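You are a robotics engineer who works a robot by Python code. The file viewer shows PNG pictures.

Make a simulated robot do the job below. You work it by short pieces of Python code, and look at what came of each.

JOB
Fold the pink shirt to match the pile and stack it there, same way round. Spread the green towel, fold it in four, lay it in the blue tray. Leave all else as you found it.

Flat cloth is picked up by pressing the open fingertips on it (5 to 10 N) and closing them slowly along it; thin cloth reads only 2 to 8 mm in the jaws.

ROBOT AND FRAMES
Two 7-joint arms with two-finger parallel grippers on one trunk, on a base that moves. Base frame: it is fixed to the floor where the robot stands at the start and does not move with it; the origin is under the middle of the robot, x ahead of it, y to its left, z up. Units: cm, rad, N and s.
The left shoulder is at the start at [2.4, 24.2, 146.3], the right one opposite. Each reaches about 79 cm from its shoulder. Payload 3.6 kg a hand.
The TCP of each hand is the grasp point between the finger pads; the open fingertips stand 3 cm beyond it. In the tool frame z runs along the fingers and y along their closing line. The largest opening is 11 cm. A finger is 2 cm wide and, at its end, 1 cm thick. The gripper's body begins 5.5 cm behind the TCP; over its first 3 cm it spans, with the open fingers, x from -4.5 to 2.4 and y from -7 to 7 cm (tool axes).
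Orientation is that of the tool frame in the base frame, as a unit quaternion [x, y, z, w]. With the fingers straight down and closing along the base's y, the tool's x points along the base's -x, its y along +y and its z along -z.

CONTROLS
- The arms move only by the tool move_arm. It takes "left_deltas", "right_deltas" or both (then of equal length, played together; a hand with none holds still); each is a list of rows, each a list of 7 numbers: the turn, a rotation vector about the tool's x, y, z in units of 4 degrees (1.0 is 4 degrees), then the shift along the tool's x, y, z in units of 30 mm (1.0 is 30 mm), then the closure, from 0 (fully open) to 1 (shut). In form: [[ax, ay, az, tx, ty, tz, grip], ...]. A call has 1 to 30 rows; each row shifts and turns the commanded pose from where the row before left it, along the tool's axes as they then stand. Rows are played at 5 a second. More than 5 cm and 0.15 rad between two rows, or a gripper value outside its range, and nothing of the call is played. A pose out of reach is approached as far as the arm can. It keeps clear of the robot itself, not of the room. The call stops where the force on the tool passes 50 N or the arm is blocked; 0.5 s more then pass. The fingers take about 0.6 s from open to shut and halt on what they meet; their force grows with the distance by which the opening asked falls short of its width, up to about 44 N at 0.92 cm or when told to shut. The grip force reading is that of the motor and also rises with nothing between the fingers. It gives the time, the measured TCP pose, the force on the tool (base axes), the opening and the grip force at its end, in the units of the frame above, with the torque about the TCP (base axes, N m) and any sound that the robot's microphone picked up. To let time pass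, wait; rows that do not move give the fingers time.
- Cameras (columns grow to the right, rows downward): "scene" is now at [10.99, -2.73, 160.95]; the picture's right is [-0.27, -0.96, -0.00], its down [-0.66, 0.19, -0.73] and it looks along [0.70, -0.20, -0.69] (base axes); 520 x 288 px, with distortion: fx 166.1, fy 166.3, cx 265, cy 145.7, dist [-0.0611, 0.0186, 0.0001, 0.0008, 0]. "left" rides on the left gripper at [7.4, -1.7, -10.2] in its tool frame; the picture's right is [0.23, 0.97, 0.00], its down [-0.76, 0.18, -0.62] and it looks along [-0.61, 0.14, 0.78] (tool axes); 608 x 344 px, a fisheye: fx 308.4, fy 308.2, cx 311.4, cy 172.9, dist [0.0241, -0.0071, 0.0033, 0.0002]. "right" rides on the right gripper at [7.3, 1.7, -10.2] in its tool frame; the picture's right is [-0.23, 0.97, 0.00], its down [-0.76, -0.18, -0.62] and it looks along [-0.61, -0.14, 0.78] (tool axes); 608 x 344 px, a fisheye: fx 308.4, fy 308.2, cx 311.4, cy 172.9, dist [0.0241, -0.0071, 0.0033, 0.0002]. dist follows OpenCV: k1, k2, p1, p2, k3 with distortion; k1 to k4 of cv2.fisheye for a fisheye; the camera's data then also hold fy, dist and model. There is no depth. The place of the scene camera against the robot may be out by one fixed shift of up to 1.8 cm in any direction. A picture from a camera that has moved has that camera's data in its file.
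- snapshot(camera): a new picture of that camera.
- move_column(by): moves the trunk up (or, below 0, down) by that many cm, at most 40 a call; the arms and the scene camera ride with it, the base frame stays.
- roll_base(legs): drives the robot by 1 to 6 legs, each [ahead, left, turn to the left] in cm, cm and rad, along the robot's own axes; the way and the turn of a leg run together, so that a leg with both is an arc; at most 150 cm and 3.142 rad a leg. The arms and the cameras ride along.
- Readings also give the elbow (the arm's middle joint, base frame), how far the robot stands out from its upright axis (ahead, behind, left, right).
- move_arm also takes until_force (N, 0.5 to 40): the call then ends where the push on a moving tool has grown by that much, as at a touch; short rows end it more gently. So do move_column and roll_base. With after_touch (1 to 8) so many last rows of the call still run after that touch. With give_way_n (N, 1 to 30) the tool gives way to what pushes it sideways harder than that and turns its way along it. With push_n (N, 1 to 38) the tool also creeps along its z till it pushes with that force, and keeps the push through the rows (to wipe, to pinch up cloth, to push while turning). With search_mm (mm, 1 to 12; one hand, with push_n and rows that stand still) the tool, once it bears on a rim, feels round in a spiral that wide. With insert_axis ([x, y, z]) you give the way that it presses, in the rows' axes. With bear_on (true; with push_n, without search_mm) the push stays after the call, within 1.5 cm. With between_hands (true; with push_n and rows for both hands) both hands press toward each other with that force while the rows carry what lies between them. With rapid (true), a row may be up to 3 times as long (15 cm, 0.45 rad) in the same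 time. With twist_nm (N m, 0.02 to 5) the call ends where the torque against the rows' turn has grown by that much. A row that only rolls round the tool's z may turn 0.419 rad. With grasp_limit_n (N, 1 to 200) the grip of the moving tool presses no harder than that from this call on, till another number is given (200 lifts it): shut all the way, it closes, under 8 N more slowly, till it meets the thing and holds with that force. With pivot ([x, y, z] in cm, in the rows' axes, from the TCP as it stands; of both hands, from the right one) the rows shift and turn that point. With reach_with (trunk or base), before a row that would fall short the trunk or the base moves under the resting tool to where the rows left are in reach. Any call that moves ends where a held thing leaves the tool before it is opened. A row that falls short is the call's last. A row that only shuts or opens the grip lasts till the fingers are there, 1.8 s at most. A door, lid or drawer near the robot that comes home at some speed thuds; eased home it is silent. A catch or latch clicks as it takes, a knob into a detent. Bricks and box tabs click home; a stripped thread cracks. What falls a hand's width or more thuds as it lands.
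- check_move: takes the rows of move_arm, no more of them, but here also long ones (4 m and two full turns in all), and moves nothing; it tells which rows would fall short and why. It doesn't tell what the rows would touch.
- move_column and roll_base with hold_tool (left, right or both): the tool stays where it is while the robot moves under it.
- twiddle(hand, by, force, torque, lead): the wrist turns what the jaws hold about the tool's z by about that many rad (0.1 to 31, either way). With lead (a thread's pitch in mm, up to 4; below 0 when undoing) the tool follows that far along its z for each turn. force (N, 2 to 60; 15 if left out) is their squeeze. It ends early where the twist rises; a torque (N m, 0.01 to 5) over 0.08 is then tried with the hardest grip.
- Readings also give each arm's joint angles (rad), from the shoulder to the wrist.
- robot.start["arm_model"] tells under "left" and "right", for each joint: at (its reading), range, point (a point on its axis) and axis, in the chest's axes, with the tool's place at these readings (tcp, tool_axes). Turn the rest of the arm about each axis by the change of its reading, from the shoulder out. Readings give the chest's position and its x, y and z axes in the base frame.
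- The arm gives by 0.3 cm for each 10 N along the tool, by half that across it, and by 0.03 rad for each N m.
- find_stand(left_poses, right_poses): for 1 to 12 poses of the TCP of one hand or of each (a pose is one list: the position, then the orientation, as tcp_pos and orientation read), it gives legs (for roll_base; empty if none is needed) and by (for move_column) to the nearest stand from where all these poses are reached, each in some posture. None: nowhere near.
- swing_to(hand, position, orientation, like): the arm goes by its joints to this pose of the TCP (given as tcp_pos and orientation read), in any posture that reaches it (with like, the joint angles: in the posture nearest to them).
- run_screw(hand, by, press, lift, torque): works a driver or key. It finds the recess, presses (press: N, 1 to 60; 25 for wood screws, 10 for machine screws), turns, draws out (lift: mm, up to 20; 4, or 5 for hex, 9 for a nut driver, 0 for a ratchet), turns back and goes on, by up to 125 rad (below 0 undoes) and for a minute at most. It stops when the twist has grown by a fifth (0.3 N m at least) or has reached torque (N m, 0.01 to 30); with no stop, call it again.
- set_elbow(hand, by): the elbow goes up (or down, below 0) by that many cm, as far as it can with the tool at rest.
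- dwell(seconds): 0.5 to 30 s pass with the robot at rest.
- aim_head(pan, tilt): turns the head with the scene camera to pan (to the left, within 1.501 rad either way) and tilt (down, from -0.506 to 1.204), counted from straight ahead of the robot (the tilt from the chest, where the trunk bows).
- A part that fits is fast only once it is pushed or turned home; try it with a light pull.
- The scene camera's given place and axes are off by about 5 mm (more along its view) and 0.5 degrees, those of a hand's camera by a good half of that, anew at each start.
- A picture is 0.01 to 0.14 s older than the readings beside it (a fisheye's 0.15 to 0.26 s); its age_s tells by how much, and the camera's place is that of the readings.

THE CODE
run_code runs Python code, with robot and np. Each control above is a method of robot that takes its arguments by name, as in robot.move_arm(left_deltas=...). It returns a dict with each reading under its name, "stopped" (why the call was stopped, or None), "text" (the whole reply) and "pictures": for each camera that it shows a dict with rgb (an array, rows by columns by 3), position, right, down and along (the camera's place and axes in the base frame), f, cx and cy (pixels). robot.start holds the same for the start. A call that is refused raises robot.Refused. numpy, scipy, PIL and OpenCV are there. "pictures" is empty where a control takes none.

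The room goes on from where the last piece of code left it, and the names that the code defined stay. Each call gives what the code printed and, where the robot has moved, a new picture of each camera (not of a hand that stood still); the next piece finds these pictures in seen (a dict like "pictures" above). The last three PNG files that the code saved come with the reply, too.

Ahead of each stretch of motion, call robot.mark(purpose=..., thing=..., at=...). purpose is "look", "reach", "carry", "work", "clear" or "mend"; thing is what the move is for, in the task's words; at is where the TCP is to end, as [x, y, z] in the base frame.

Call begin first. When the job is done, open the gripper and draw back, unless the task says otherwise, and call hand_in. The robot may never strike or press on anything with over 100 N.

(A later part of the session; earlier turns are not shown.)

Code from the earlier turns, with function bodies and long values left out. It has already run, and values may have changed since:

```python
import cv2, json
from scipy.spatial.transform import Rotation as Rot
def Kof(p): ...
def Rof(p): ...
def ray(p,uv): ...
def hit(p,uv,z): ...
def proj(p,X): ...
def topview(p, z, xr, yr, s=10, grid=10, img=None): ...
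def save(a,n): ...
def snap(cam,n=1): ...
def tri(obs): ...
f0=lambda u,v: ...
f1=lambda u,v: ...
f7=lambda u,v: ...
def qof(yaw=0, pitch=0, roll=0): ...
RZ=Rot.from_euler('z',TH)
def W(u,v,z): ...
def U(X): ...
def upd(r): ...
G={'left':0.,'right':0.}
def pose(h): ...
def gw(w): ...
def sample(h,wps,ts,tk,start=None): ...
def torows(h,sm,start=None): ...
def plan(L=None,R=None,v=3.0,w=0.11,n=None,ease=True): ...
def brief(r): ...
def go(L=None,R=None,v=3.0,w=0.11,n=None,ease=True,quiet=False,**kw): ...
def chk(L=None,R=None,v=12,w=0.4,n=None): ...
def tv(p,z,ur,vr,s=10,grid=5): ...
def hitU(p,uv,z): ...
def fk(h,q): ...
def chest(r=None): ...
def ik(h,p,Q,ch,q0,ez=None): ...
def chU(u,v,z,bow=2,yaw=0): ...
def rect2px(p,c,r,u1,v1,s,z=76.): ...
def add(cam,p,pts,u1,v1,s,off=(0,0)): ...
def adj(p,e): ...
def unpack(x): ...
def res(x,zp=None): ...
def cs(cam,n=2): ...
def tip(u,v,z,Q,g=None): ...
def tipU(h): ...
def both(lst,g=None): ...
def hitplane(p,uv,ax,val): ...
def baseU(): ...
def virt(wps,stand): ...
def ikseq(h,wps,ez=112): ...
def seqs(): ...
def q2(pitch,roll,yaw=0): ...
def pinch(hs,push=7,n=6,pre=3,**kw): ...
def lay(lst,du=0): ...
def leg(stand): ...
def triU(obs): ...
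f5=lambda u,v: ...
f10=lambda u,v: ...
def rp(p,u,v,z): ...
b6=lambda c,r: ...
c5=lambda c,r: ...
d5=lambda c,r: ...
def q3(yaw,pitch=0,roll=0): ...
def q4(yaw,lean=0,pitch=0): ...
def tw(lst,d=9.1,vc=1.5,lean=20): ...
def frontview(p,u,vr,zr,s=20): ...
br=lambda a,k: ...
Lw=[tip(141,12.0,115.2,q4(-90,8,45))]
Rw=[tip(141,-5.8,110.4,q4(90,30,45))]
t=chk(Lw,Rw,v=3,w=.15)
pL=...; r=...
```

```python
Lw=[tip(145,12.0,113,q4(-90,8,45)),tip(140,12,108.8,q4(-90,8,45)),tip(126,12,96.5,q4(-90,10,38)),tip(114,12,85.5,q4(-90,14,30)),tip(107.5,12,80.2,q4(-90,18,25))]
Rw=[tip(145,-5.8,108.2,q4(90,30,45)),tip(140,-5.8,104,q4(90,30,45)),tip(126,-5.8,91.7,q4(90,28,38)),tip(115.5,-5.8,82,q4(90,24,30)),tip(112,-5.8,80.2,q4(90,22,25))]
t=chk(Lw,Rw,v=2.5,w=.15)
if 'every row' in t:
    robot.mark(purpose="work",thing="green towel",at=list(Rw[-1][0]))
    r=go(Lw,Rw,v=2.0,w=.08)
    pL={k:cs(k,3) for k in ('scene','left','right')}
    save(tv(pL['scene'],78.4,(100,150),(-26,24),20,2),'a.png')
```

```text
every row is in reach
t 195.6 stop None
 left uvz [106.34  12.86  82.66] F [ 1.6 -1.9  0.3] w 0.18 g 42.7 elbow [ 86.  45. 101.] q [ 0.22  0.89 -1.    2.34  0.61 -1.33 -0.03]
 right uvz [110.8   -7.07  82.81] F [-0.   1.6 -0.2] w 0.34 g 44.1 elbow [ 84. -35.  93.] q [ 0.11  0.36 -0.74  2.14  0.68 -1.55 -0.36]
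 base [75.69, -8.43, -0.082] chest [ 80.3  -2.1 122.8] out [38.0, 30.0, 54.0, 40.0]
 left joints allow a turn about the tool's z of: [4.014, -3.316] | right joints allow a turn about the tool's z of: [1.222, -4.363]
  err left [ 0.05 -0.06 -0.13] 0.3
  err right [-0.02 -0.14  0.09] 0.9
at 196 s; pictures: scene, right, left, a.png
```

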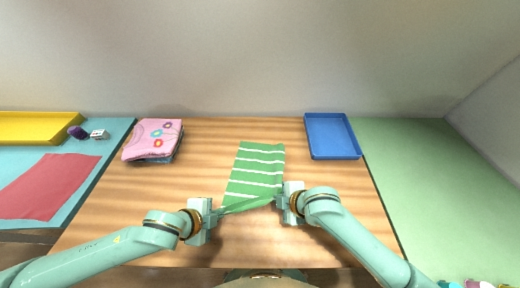

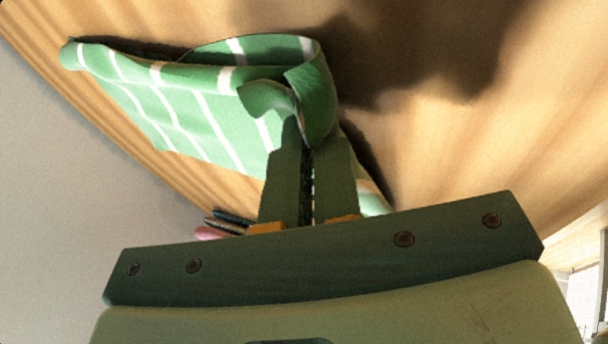

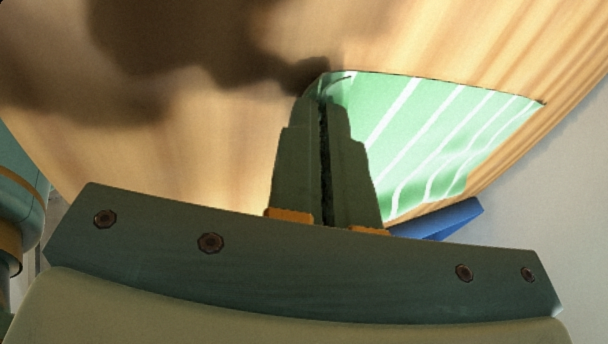

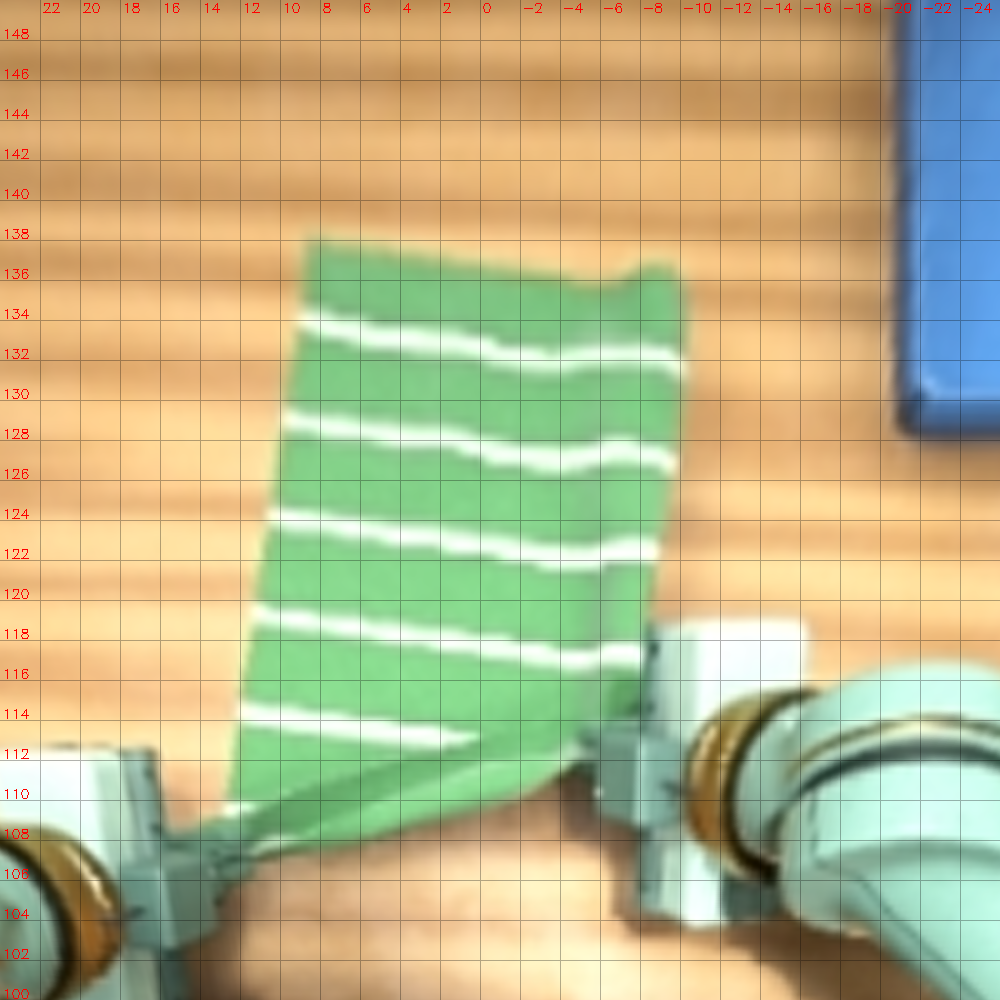

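```python
Rw=[tip(111,-6.3,81.5,q4(90,22,25),gw(3.2)),tip(109,-9,86,q4(90,15,15),gw(4)),tip(111,-12,90,q4(90,5,5))]
t=chk(None,Rw,v=2.5,w=.15)
if 'every row' in t:
    robot.mark(purpose="mend",thing="green towel",at=list(Rw[-1][0]))
    r=upd(robot.move_arm(right_deltas=[[0]*6+[gw(2.4)]]));G['right']=gw(2.4)
    r=go(None,Rw,v=2.0,w=.08)
    pL={k:cs(k,3) for k in ('scene','left','right')}
    a=tv(pL['scene'],78.6,(100,142),(-20,18),20,2);b=tv(pL['right'],78.6,(100,142),(-20,18),20,2)
    save(np.hstack([a,b]),'a.png')
    save(cv2.resize(pL['right']['rgb'][:250],None,fx=2.5,fy=2.5,interpolation=cv2.INTER_CUBIC),'c.png')
```

```text
every row is in reach
t 203.1 stop None
 left uvz [106.38  12.87  82.69] F [ 1.1 -0.7  0.4] w 0.18 g 42.5 elbow [ 86.  45. 101.] q [ 0.22  0.89 -1.    2.34  0.61 -1.34 -0.02]
 right uvz [110.74 -12.29  92.98] F [-0.   0.2  0. ] w 4.03 g 0.0 elbow [ 98. -37.  98.] q [ 0.64  0.42 -0.86  2.24  1.93 -2.74  0.81]
 base [75.68, -8.43, -0.082] chest [ 80.4  -2.1 122.8] out [40.0, 30.0, 54.0, 42.0]
 right joints allow a turn about the tool's z of: [2.269, -3.84]
  err right [-0.   -0.03  0.  ] 0.2
at 203 s; pictures: scene, right, a.png, c.png
```

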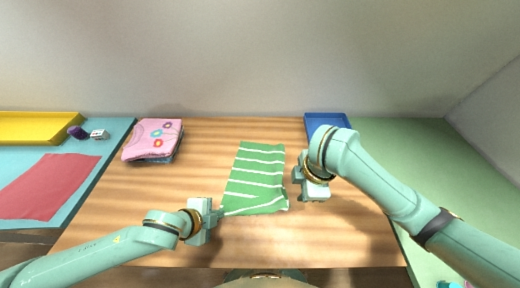

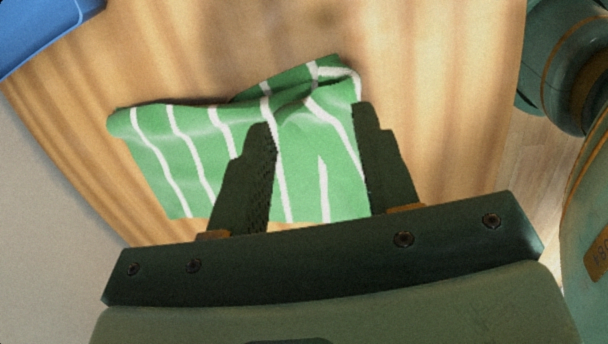

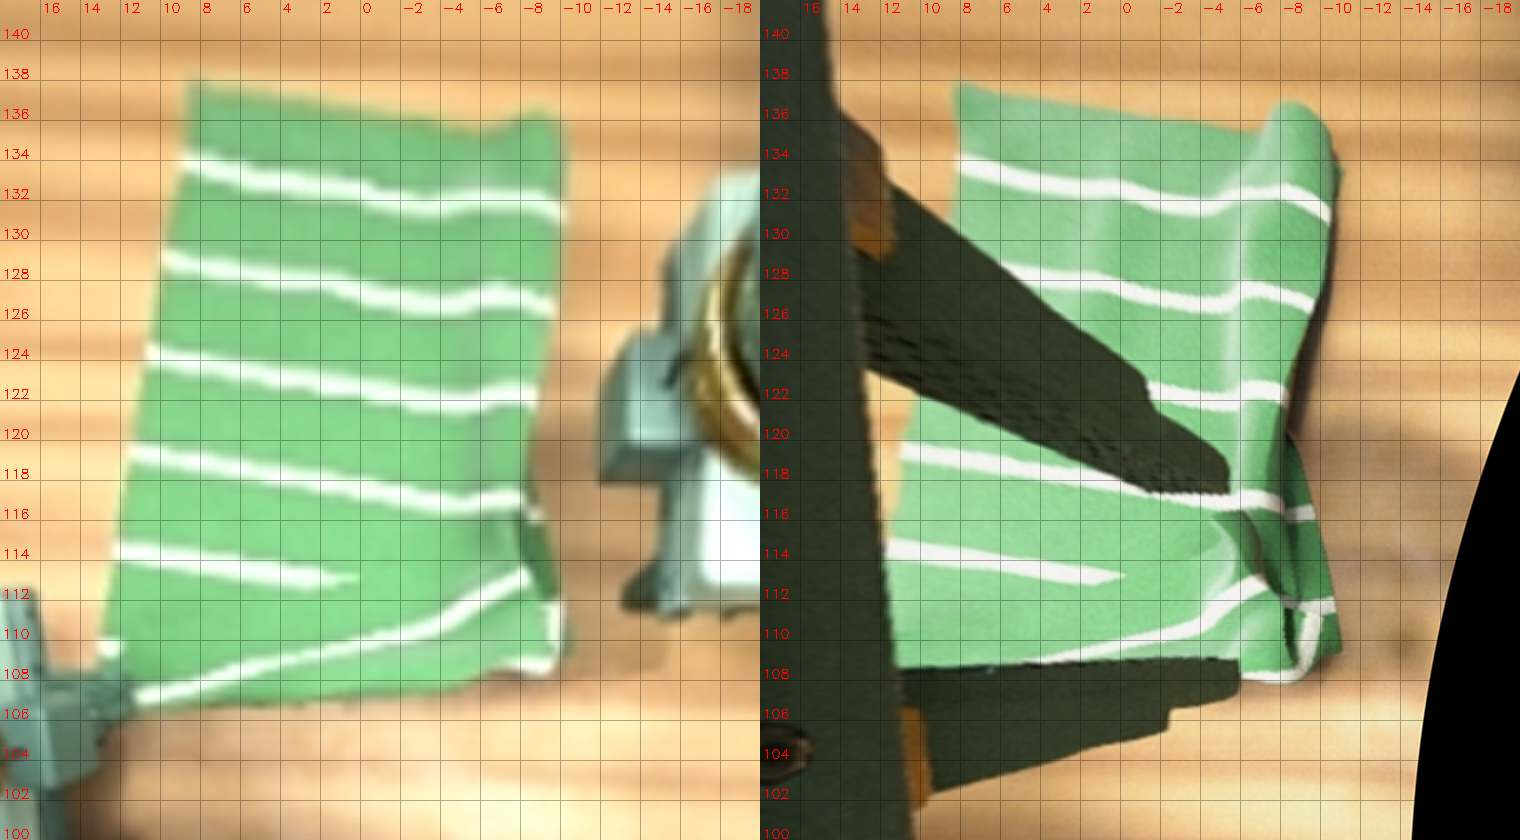

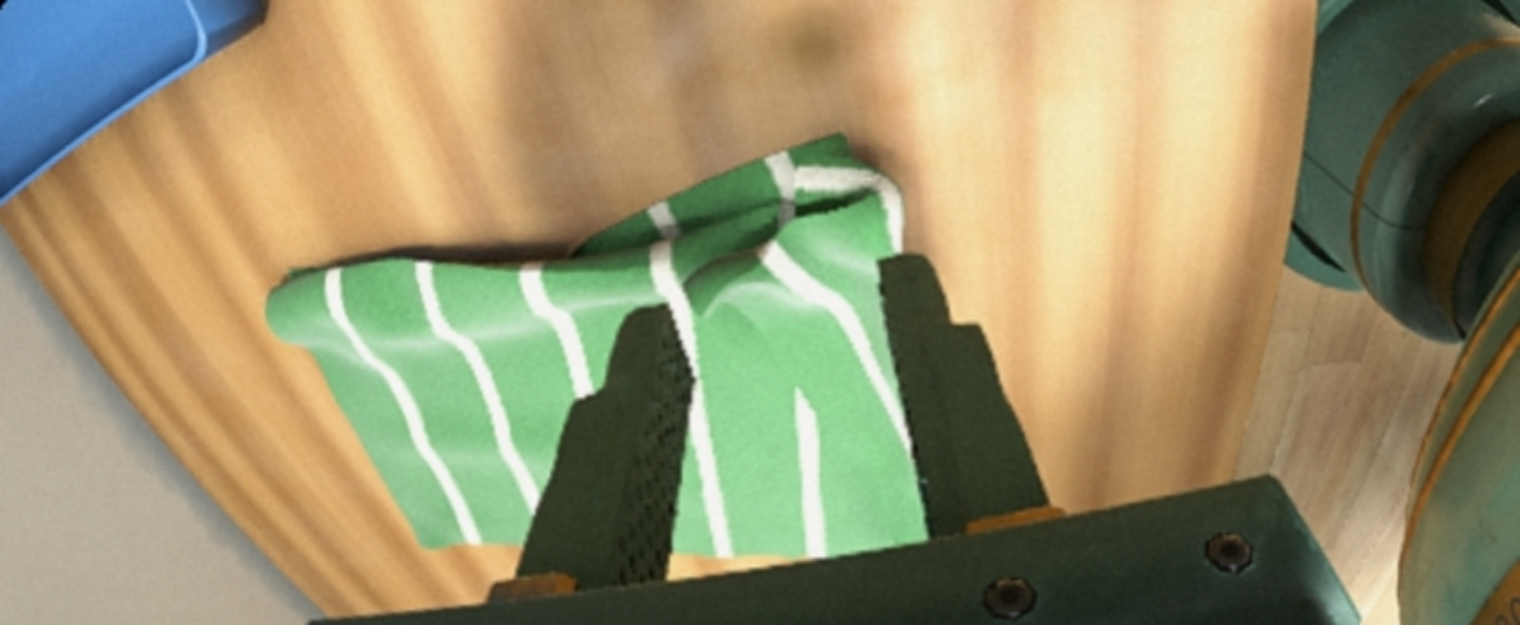

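```python
pL={k:cs(k,8) for k in ('scene','left','right')}
def enh(a):
    a=a.astype(float);g=a-cv2.GaussianBlur(a,(0,0),12);return np.clip(a+1.5*g,0,255).astype(np.uint8)
save(enh(cv2.resize(pL['right']['rgb'][45:225,215:385],None,fx=6,fy=6,interpolation=cv2.INTER_CUBIC)),'a.png')
save(enh(cv2.resize(pL['scene']['rgb'][170:225,210:300],None,fx=14,fy=14,interpolation=cv2.INTER_CUBIC)),'b.png')
save(enh(cv2.resize(pL['left']['rgb'][50:240,290:560],None,fx=5,fy=5,interpolation=cv2.INTER_CUBIC)),'c.png')
```

```text
at 203 s; pictures: a.png, b.png, c.png
```

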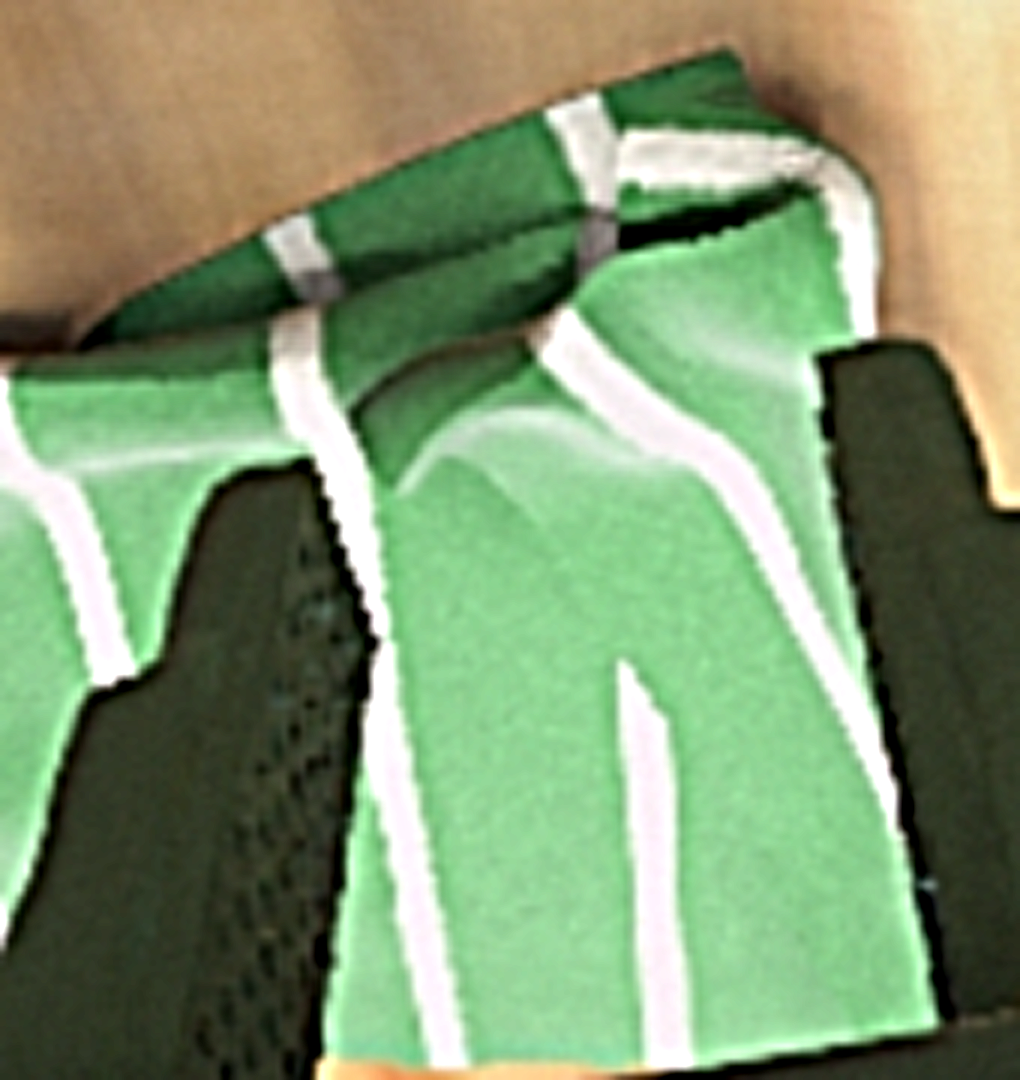

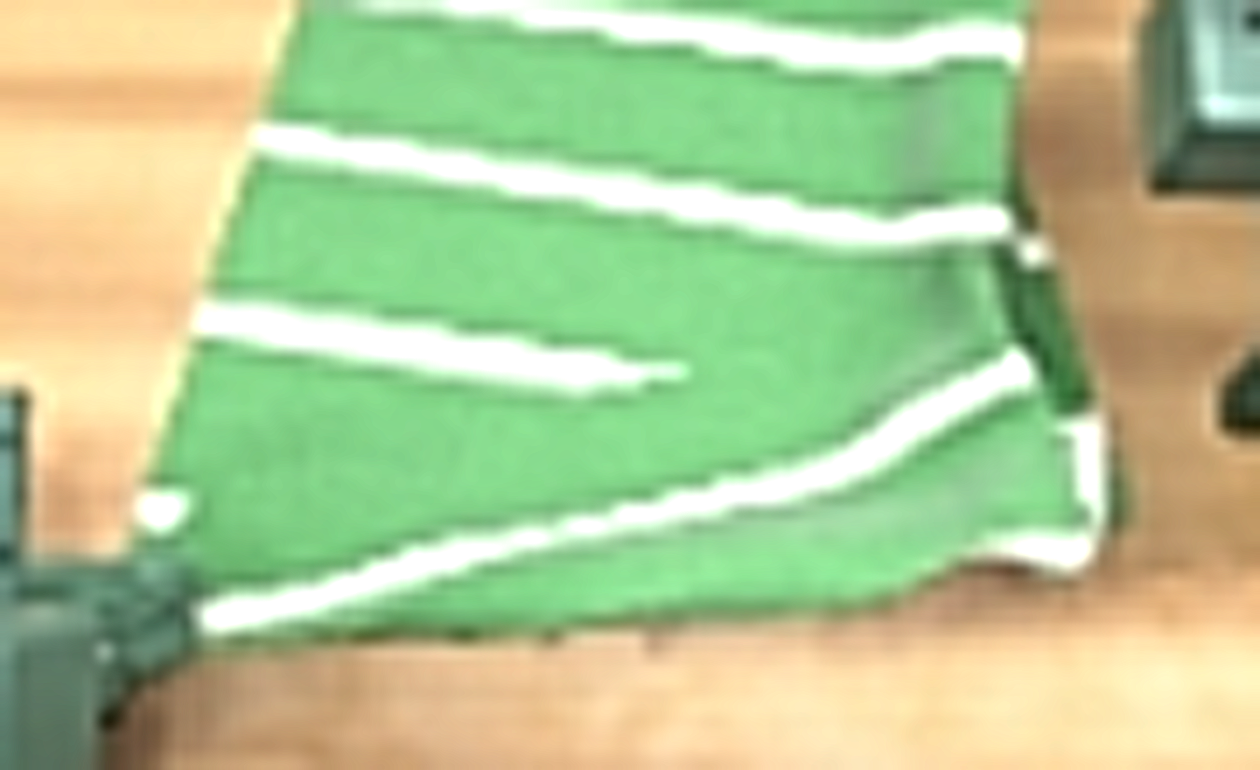

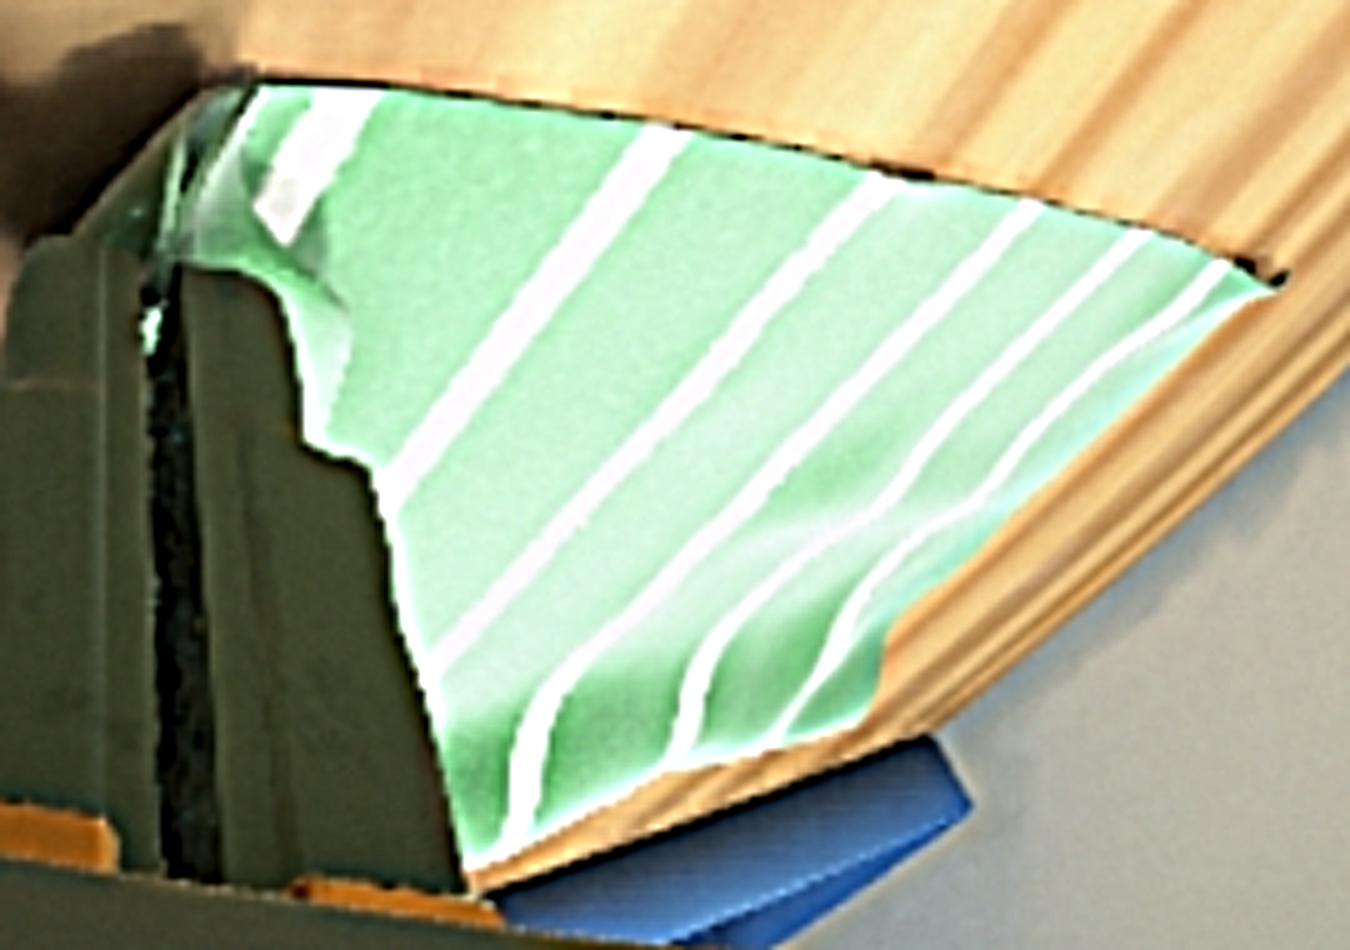

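```python
ra=lambda c,r:(215+(c+.5)/6-.5,45+(r+.5)/6-.5);sb=lambda c,r:(210+(c+.5)/14-.5,170+(r+.5)/14-.5)
R_,S_=pL['right'],pL['scene']
print('stripe1 end',triU([(R_,ra(552,318)),(S_,sb(1025,365))]))
print('corner?',triU([(R_,ra(350,412)),(S_,sb(985,255))]))
print('stripe1 kink',triU([(R_,ra(712,452)),(S_,sb(850,460))]))
print('body stripe tip',triU([(R_,ra(623,660)),(S_,sb(690,370))]))
print('stripe3 bottom end',triU([(R_,ra(285,222)),(S_,sb(1040,252))]))
print('stripe3 top',triU([(R_,ra(298,330)),(S_,sb(1005,218))]))
print('fold nose',triU([(R_,ra(850,175)),(S_,sb(1085,552))]))
for z in (79,80,81,82): print(z,hitU(R_,[ra(350,412),ra(440,455),ra(400,490),ra(298,380)],z).round(1).tolist(),hitU(S_,[sb(985,255)],z).round(1))
```

```text
stripe1 end (array([112.6,  -8.2,  80.3]), [0.04, 0.04])
corner? (array([115.6,  -7.3,  80.4]), [0.2, 0.2])
stripe1 kink (array([111. ,  -4. ,  78.1]), [0.04, 0.04])
body stripe tip (array([113.3,  -0. ,  78.3]), [0.02, 0.02])
stripe3 bottom end (array([116.8,  -9.1,  77.3]), [0.03, 0.03])
stripe3 top (array([116.8,  -8. ,  79.1]), [0.15, 0.15])
fold nose (array([108.2,  -9.4,  79.8]), [0.13, 0.13])
79 [[116.3, -6.4, 79.0], [115.1, -5.3, 79.0], [115.9, -4.8, 79.0], [116.9, -7.2, 79.0]] [[116.   -7.5  79. ]]
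80 [[115.9, -7.0, 80.0], [114.8, -6.0, 80.0], [115.6, -5.5, 80.0], [116.5, -7.7, 80.0]] [[115.5  -7.4  80. ]]
81 [[115.6, -7.6, 81.0], [114.5, -6.6, 81.0], [115.3, -6.2, 81.0], [116.2, -8.3, 81.0]] [[115.1  -7.3  81. ]]
82 [[115.2, -8.2, 82.0], [114.2, -7.3, 82.0], [114.9, -6.8, 82.0], [115.8, -8.9, 82.0]] [[114.7  -7.2  82. ]]
at 203 s; pictures: none, as the robot has not moved
```

```python
R0=Rot.from_matrix(np.array([[-1,0,0],[0,1,0],[0,0,-1.]]))
Q=RZ*Rot.from_euler('z',18,degrees=True)*RZ.inv()*q4(90,10,9)
Rw=[tip(113.9,-6.0,83,Q,gw(4.1))]
t=chk(None,Rw+[tip(113.9,-6.0,78.6,Q)],v=3,w=.15)
if 'every row' in t:
    robot.mark(purpose="mend",thing="green towel",at=list(tip(113.9,-6.0,79,Q)[0]))
    r=go(None,Rw,v=2.0,w=.08,quiet=True)
    p=cs('right',3);save(enh(cv2.resize(p['rgb'][20:230,180:460],None,fx=4.5,fy=4.5,interpolation=cv2.INTER_CUBIC)),'a.png');pM=p
    r=go(None,[tip(113.9,-6.0,78.2,Q)],v=0.5,ease=False,until_force=2,quiet=True);print(r['stopped'],tipU('right'),r['right_wrist_force'])
    p=cs('right',3);save(enh(cv2.resize(p['rgb'][20:230,180:460],None,fx=4.5,fy=4.5,interpolation=cv2.INTER_CUBIC)),'b.png')
```

```text
every row is in reach
stopped in row 10 (right hand): the force on the tool changed by as much as was asked; the commanded pose now lies on the row's line, as far along as the tool got [113.88847333  -6.05479344  78.87859706] [0.2, 0.0, 1.2]
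at 208 s; pictures: scene, right, a.png, b.png
```

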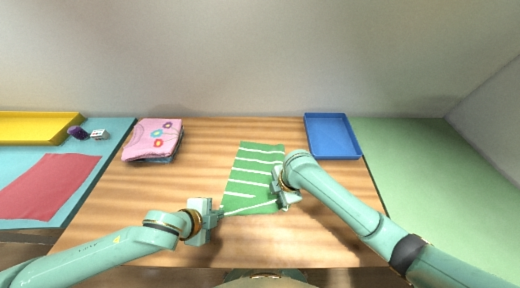

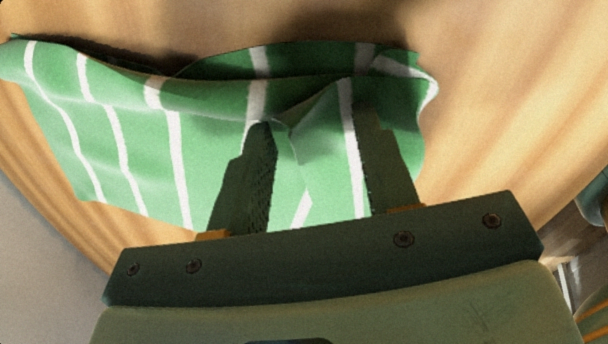

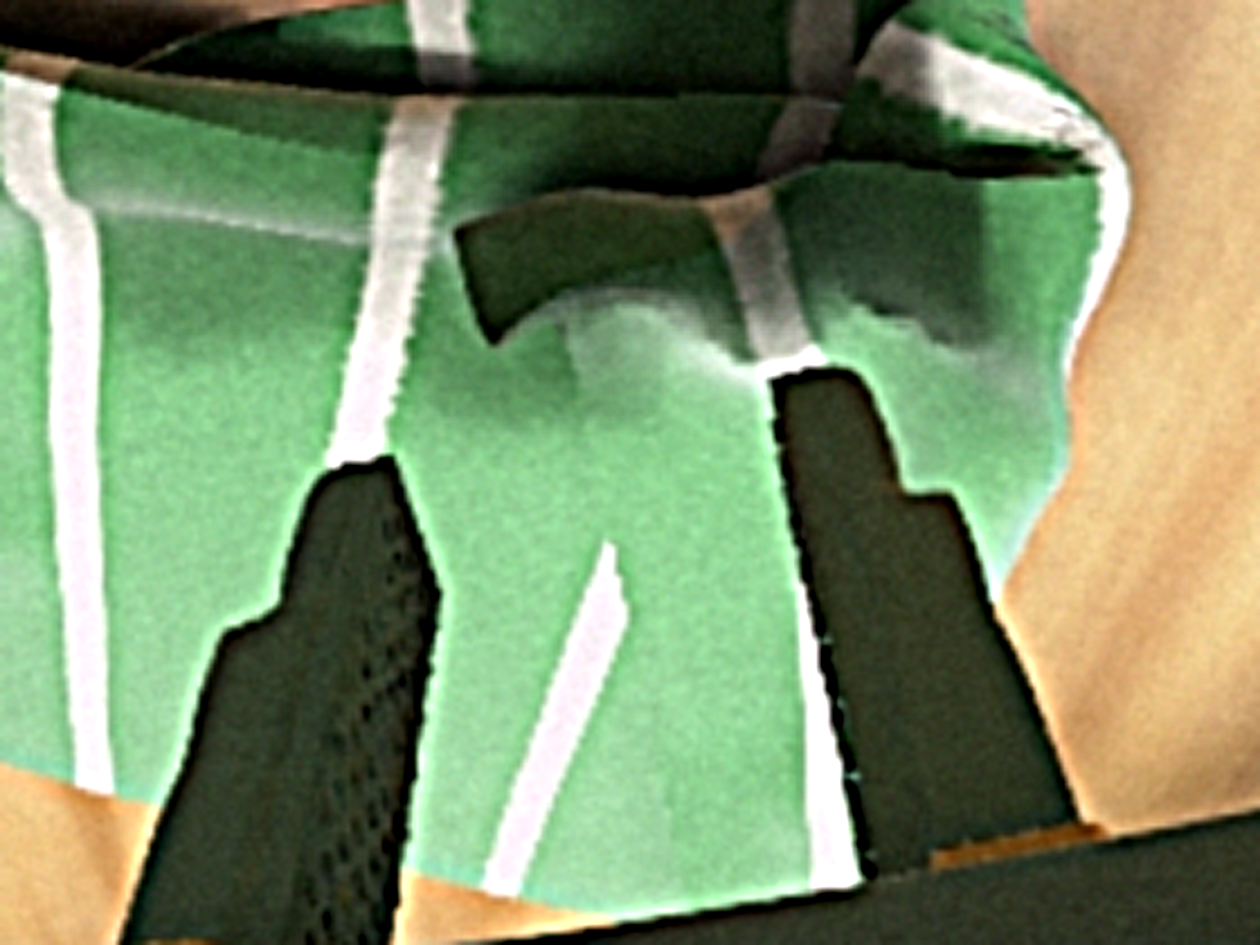

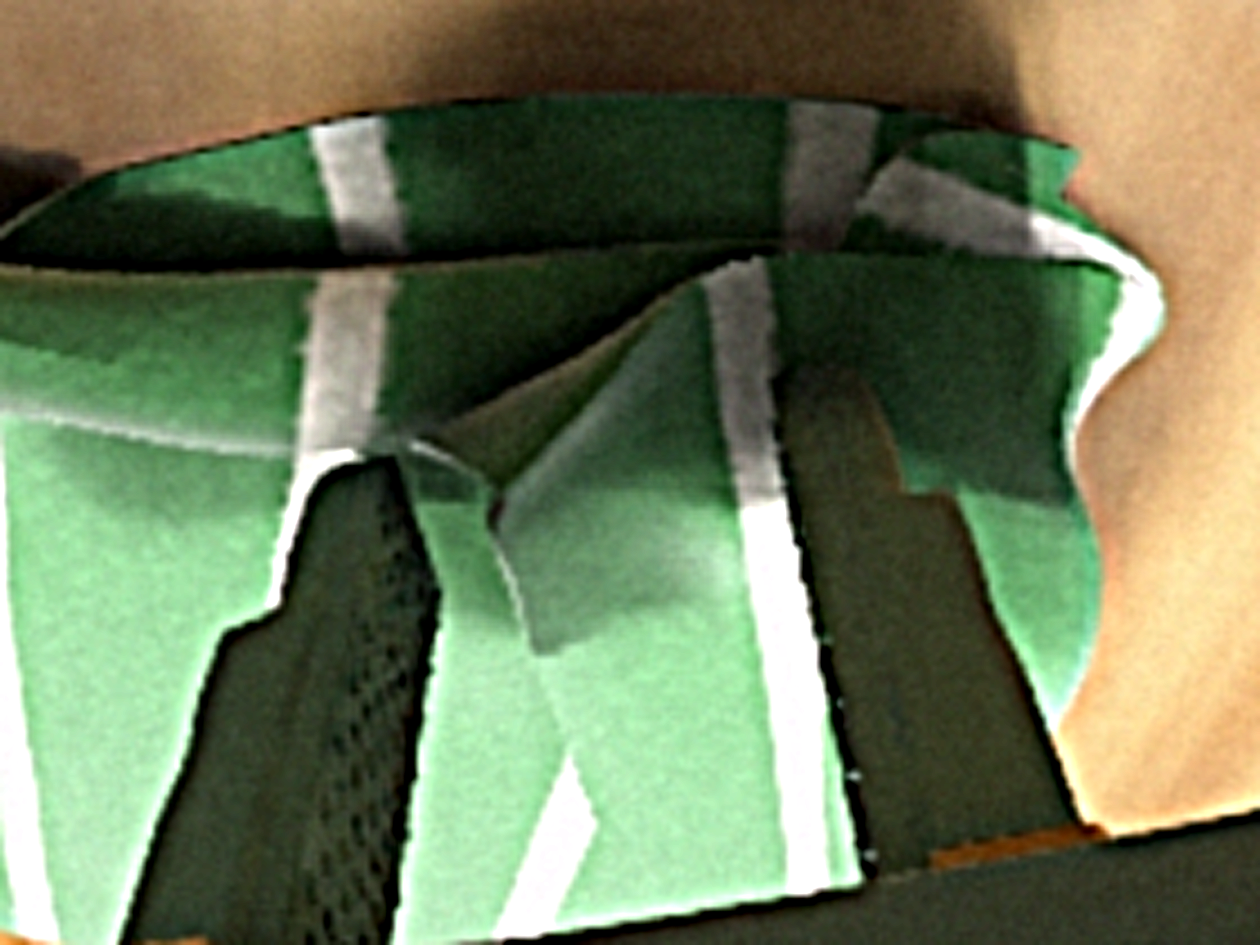

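```python
n=7;g0=G['right'];rows=[[0,0,0,0,(4.1-0.2)/2/n/3,0,float(g0+(1-g0)*(i+1)/n)] for i in range(n)]+[[0,0,0,0,0,0,1.]]
robot.mark(purpose="mend",thing="green towel",at=list(pose('right')[0]))
r=upd(robot.move_arm(right_deltas=rows));G['right']=1.;brief(r);print(tipU('right'))
p=cs('right',3);save(enh(cv2.resize(p['rgb'][20:230,180:460],None,fx=4.5,fy=4.5,interpolation=cv2.INTER_CUBIC)),'b.png')
```

```text
t 209.2 stop None
 left uvz [106.32  12.88  82.67] F [ 1.1 -1.   0.2] w 0.18 g 42.6 elbow [ 86.  45. 101.] q [ 0.22  0.89 -1.    2.34  0.61 -1.33 -0.03]
 right uvz [111.75  -7.32  81.54] F [0.8 1.  1.7] w 0.27 g 35.3 elbow [ 92. -34.  94.] q [ 0.39  0.31 -0.85  1.94  1.15 -2.01 -0.27]
 base [75.69, -8.43, -0.082] chest [ 80.3  -2.1 122.8] out [41.0, 30.0, 54.0, 39.0]
 right joints allow a turn about the tool's z of: [1.745, -2.967]
[112.02348343  -6.6701856   78.62486699]
at 209 s; pictures: scene, right, b.png
```

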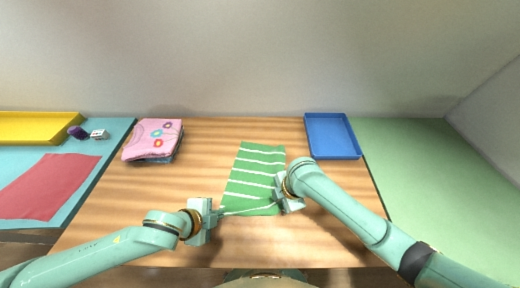

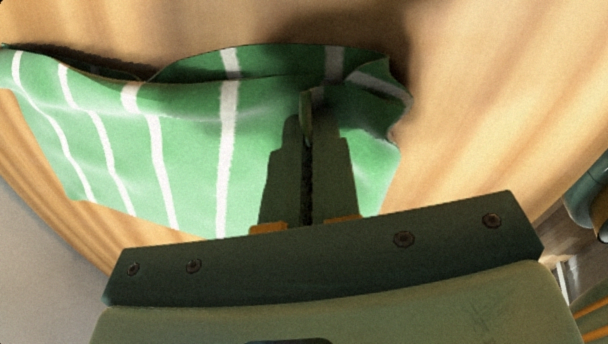

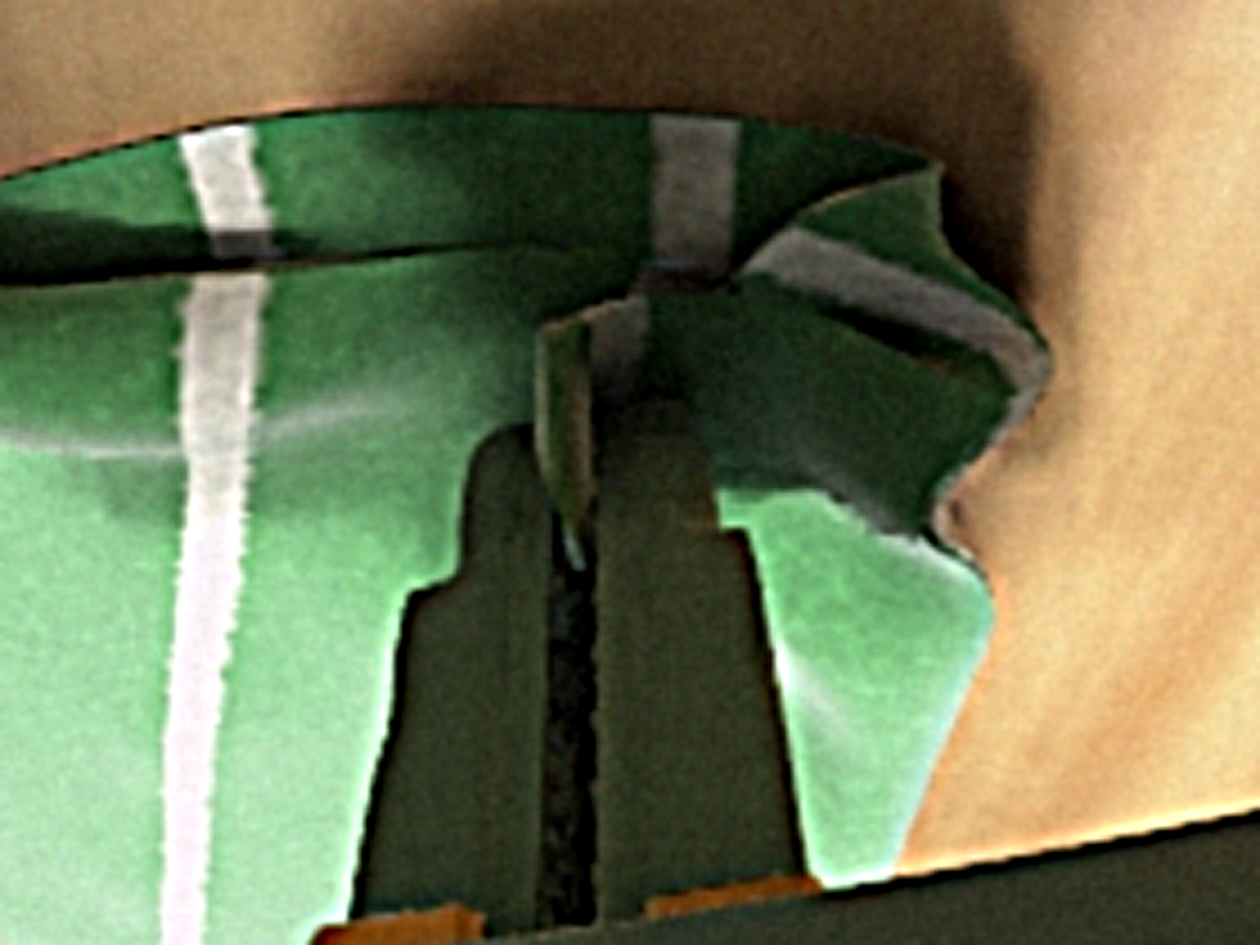

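```python
Lw,Rw=tw([(122,97,32),(141,114.5,45)],d=9.8,vc=1.5,lean=14)
Lw=[tip(109,11.8,84,q4(-90,16,24))]+Lw;Rw=[tip(110.5,-7.5,84,q4(96,12,18))]+Rw
t=chk(Lw,Rw,v=3,w=.15)
if 'every row' in t:
    robot.mark(purpose="work",thing="green towel",at=list(Rw[-1][0]))
    r=go(Lw,Rw,v=2.6,w=.08)
    pL={k:cs(k,3) for k in ('scene','left','right')}
    save(br(frontview(pL['scene'],141,(-20,20),(76,120),22),1.5),'a.png')
```

```text
every row is in reach
t 214.1 stop None
 left uvz [139.02  12.07 116.55] F [ 1.1 -1.1  0. ] w 0.18 g 41.9 elbow [110.  34. 113.] q [ 1.27  0.45 -0.72  1.68  1.34 -1.83 -0.3 ]
 right uvz [138.91  -8.89 116.51] F [ 0.4  1.  -0.1] w 0.25 g 34.5 elbow [111. -28. 110.] q [ 1.17  0.09 -0.53  1.6   1.11 -2.05 -0.31]
 base [75.69, -8.43, -0.082] chest [ 80.4  -2.1 122.8] out [66.0, 30.0, 44.0, 32.0]
 left joints allow a turn about the tool's z of: [2.793, -3.84] | right joints allow a turn about the tool's z of: [3.665, -2.793]
  err left [ 0.08  0.04 -0.01] 0.3
  err right [-0.04  0.13 -0.05] 0.3
at 217 s; pictures: scene, right, left, a.png
```

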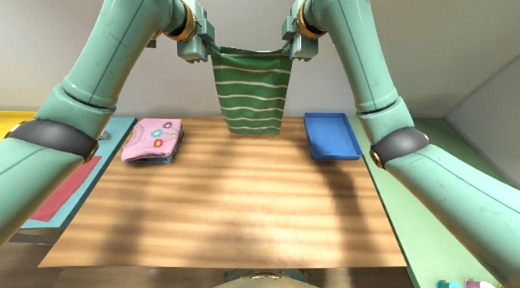

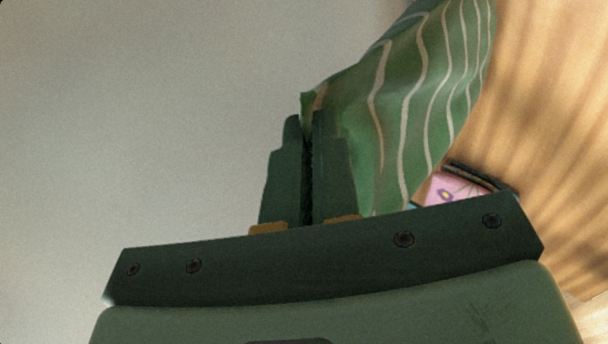

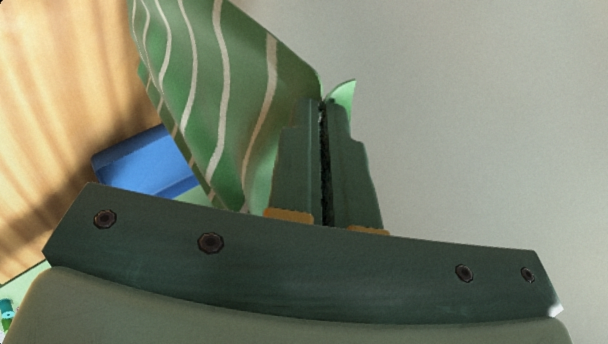

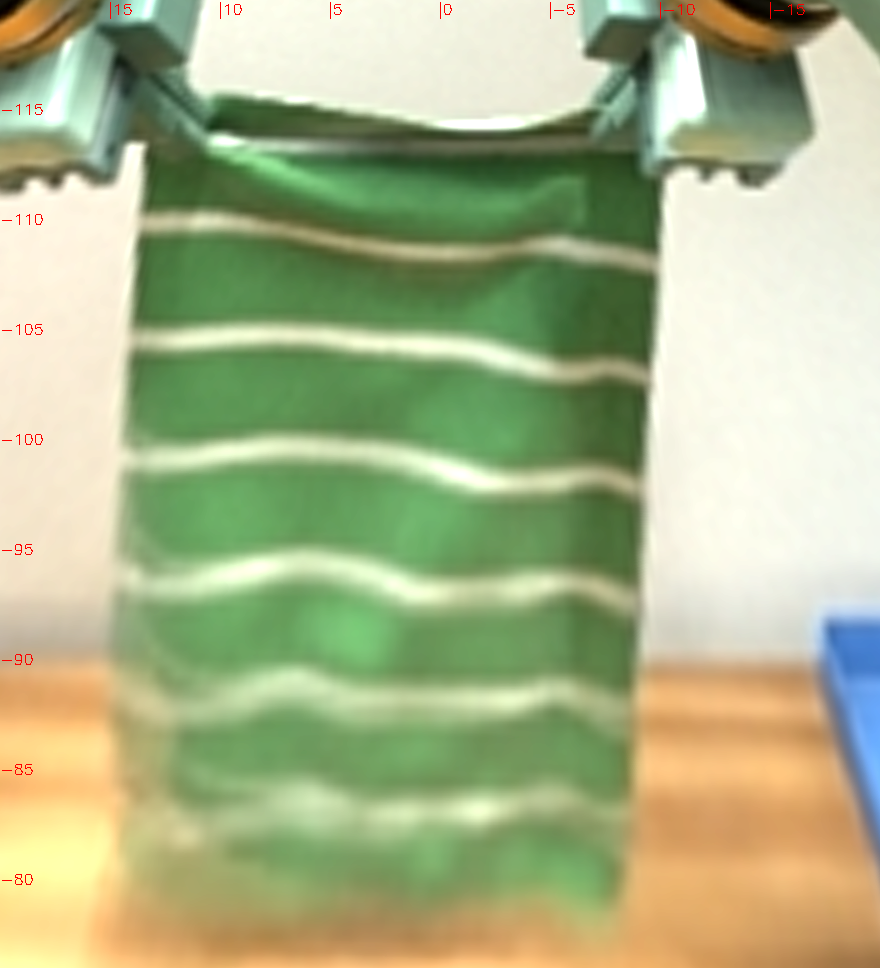

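```python
path=[(144,114,45),(139.5,110.3,45),(126,97.5,40),(113,85.2,32),(107,79.9,28)]
Lw=[tip(u,11.6,z,q4(-90,14,pi)) for u,z,pi in path]
Rw=[tip(u,-8.7,z+1.0,q4(90,14,pi)) for u,z,pi in path[:-1]]+[tip(106.3,-8.7,79.9,q4(90,14,28))]
t=chk(Lw,Rw,v=2.5,w=.15)
if 'every row' in t:
    robot.mark(purpose="work",thing="green towel",at=list(Rw[-1][0]))
    r=go(Lw,Rw,v=2.0,w=.08)
    pL={k:cs(k,2) for k in ('scene','left','right')}
    save(tv(pL['scene'],78.3,(98,148),(-24,26),20,2),'a.png')
```

```text
every row is in reach
t 224.1 stop None
 left uvz [105.63  12.27  82.41] F [ 1.2 -1.4  0.1] w 0.18 g 42.8 elbow [ 85.  43. 100.] q [ 0.16  0.82 -1.01  2.35  0.5  -1.44  0.03]
 right uvz [104.94  -9.34  82.35] F [ 0.3  0.9 -0.2] w 0.25 g 34.2 elbow [ 82. -39.  94.] q [ 0.06  0.5  -0.97  2.28  0.42 -1.63 -0.05]
 base [75.69, -8.43, -0.082] chest [ 80.3  -2.1 122.9] out [32.0, 30.0, 53.0, 44.0]
 left joints allow a turn about the tool's z of: [4.189, -2.967] | right joints allow a turn about the tool's z of: [1.745, -4.538]
  err left [-0.   -0.05 -0.06] 0.2
  err right [ 0.    0.09 -0.12] 0.4
at 224 s; pictures: scene, right, left, a.png
```

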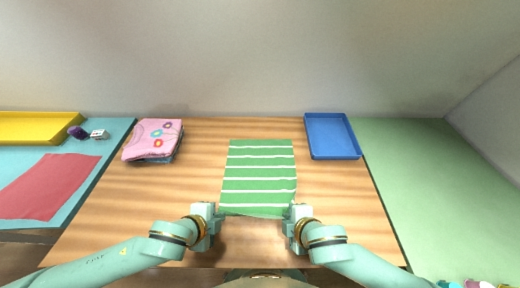

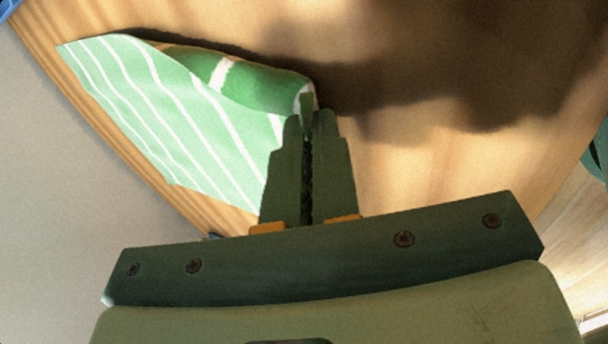

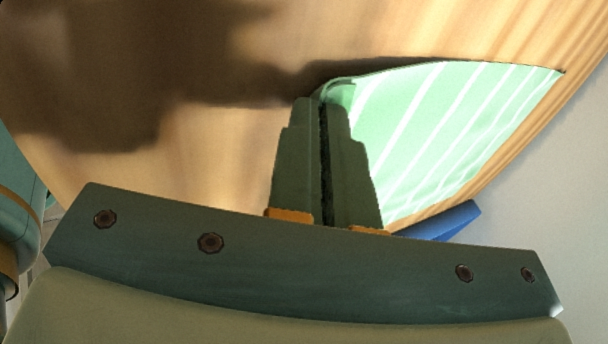

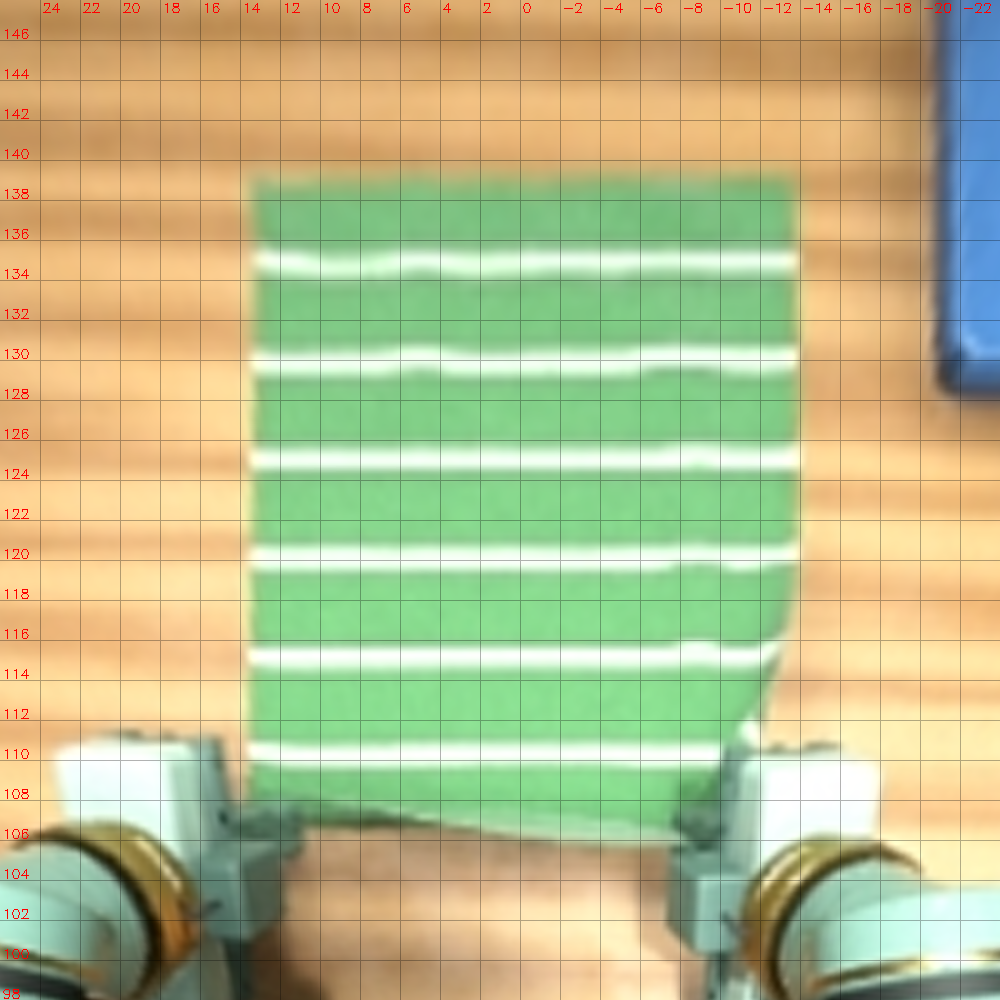

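```python
robot.mark(purpose="clear",thing="green towel",at=list(W(103,-10,85)))
r=upd(robot.move_arm(left_deltas=[[0]*6+[gw(2.2)]],right_deltas=[[0]*6+[gw(2.2)]]));G['left']=G['right']=gw(2.2)
Lw=[tip(103.8,11.6,79.9,q4(-90,14,20),gw(2.2)),tip(103,12,84.5,q4(-90,10,8),gw(4))]
Rw=[tip(103.3,-10.2,79.9,q4(90,14,20),gw(2.2)),tip(103,-12,84.5,q4(90,10,8),gw(4))]
t=chk(Lw,Rw,v=2.5,w=.15)
if 'every row' in t:
    r=go(Lw,Rw,v=1.3,w=.07)
    pL={k:cs(k,2) for k in ('scene','left','right')}
    save(tv(pL['scene'],78.3,(98,148),(-24,26),20,2),'a.png')
```

```text
every row is in reach
t 227.4 stop None
 left uvz [102.65  12.51  87.4 ] F [ 0.6 -0.2  0. ] w 3.89 g 0.2 elbow [ 90.  42. 100.] q [ 0.34  0.77 -0.95  2.48  1.25 -2.04  0.34]
 right uvz [102.64 -12.5   87.47] F [ 0.4 -0.2 -0.1] w 3.85 g 0.1 elbow [ 84. -36.  93.] q [ 0.1   0.38 -0.72  2.43  1.28 -2.47  0.31]
 base [75.69, -8.43, -0.082] chest [ 80.3  -2.  122.9] out [31.0, 30.0, 52.0, 41.0]
 left joints allow a turn about the tool's z of: [3.491, -3.142] | right joints allow a turn about the tool's z of: [1.571, -3.665]
  err left [ 0.06 -0.01 -0.03] 0.3
  err right [0.05 0.03 0.04] 0.2
at 227 s; pictures: scene, right, left, a.png
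```

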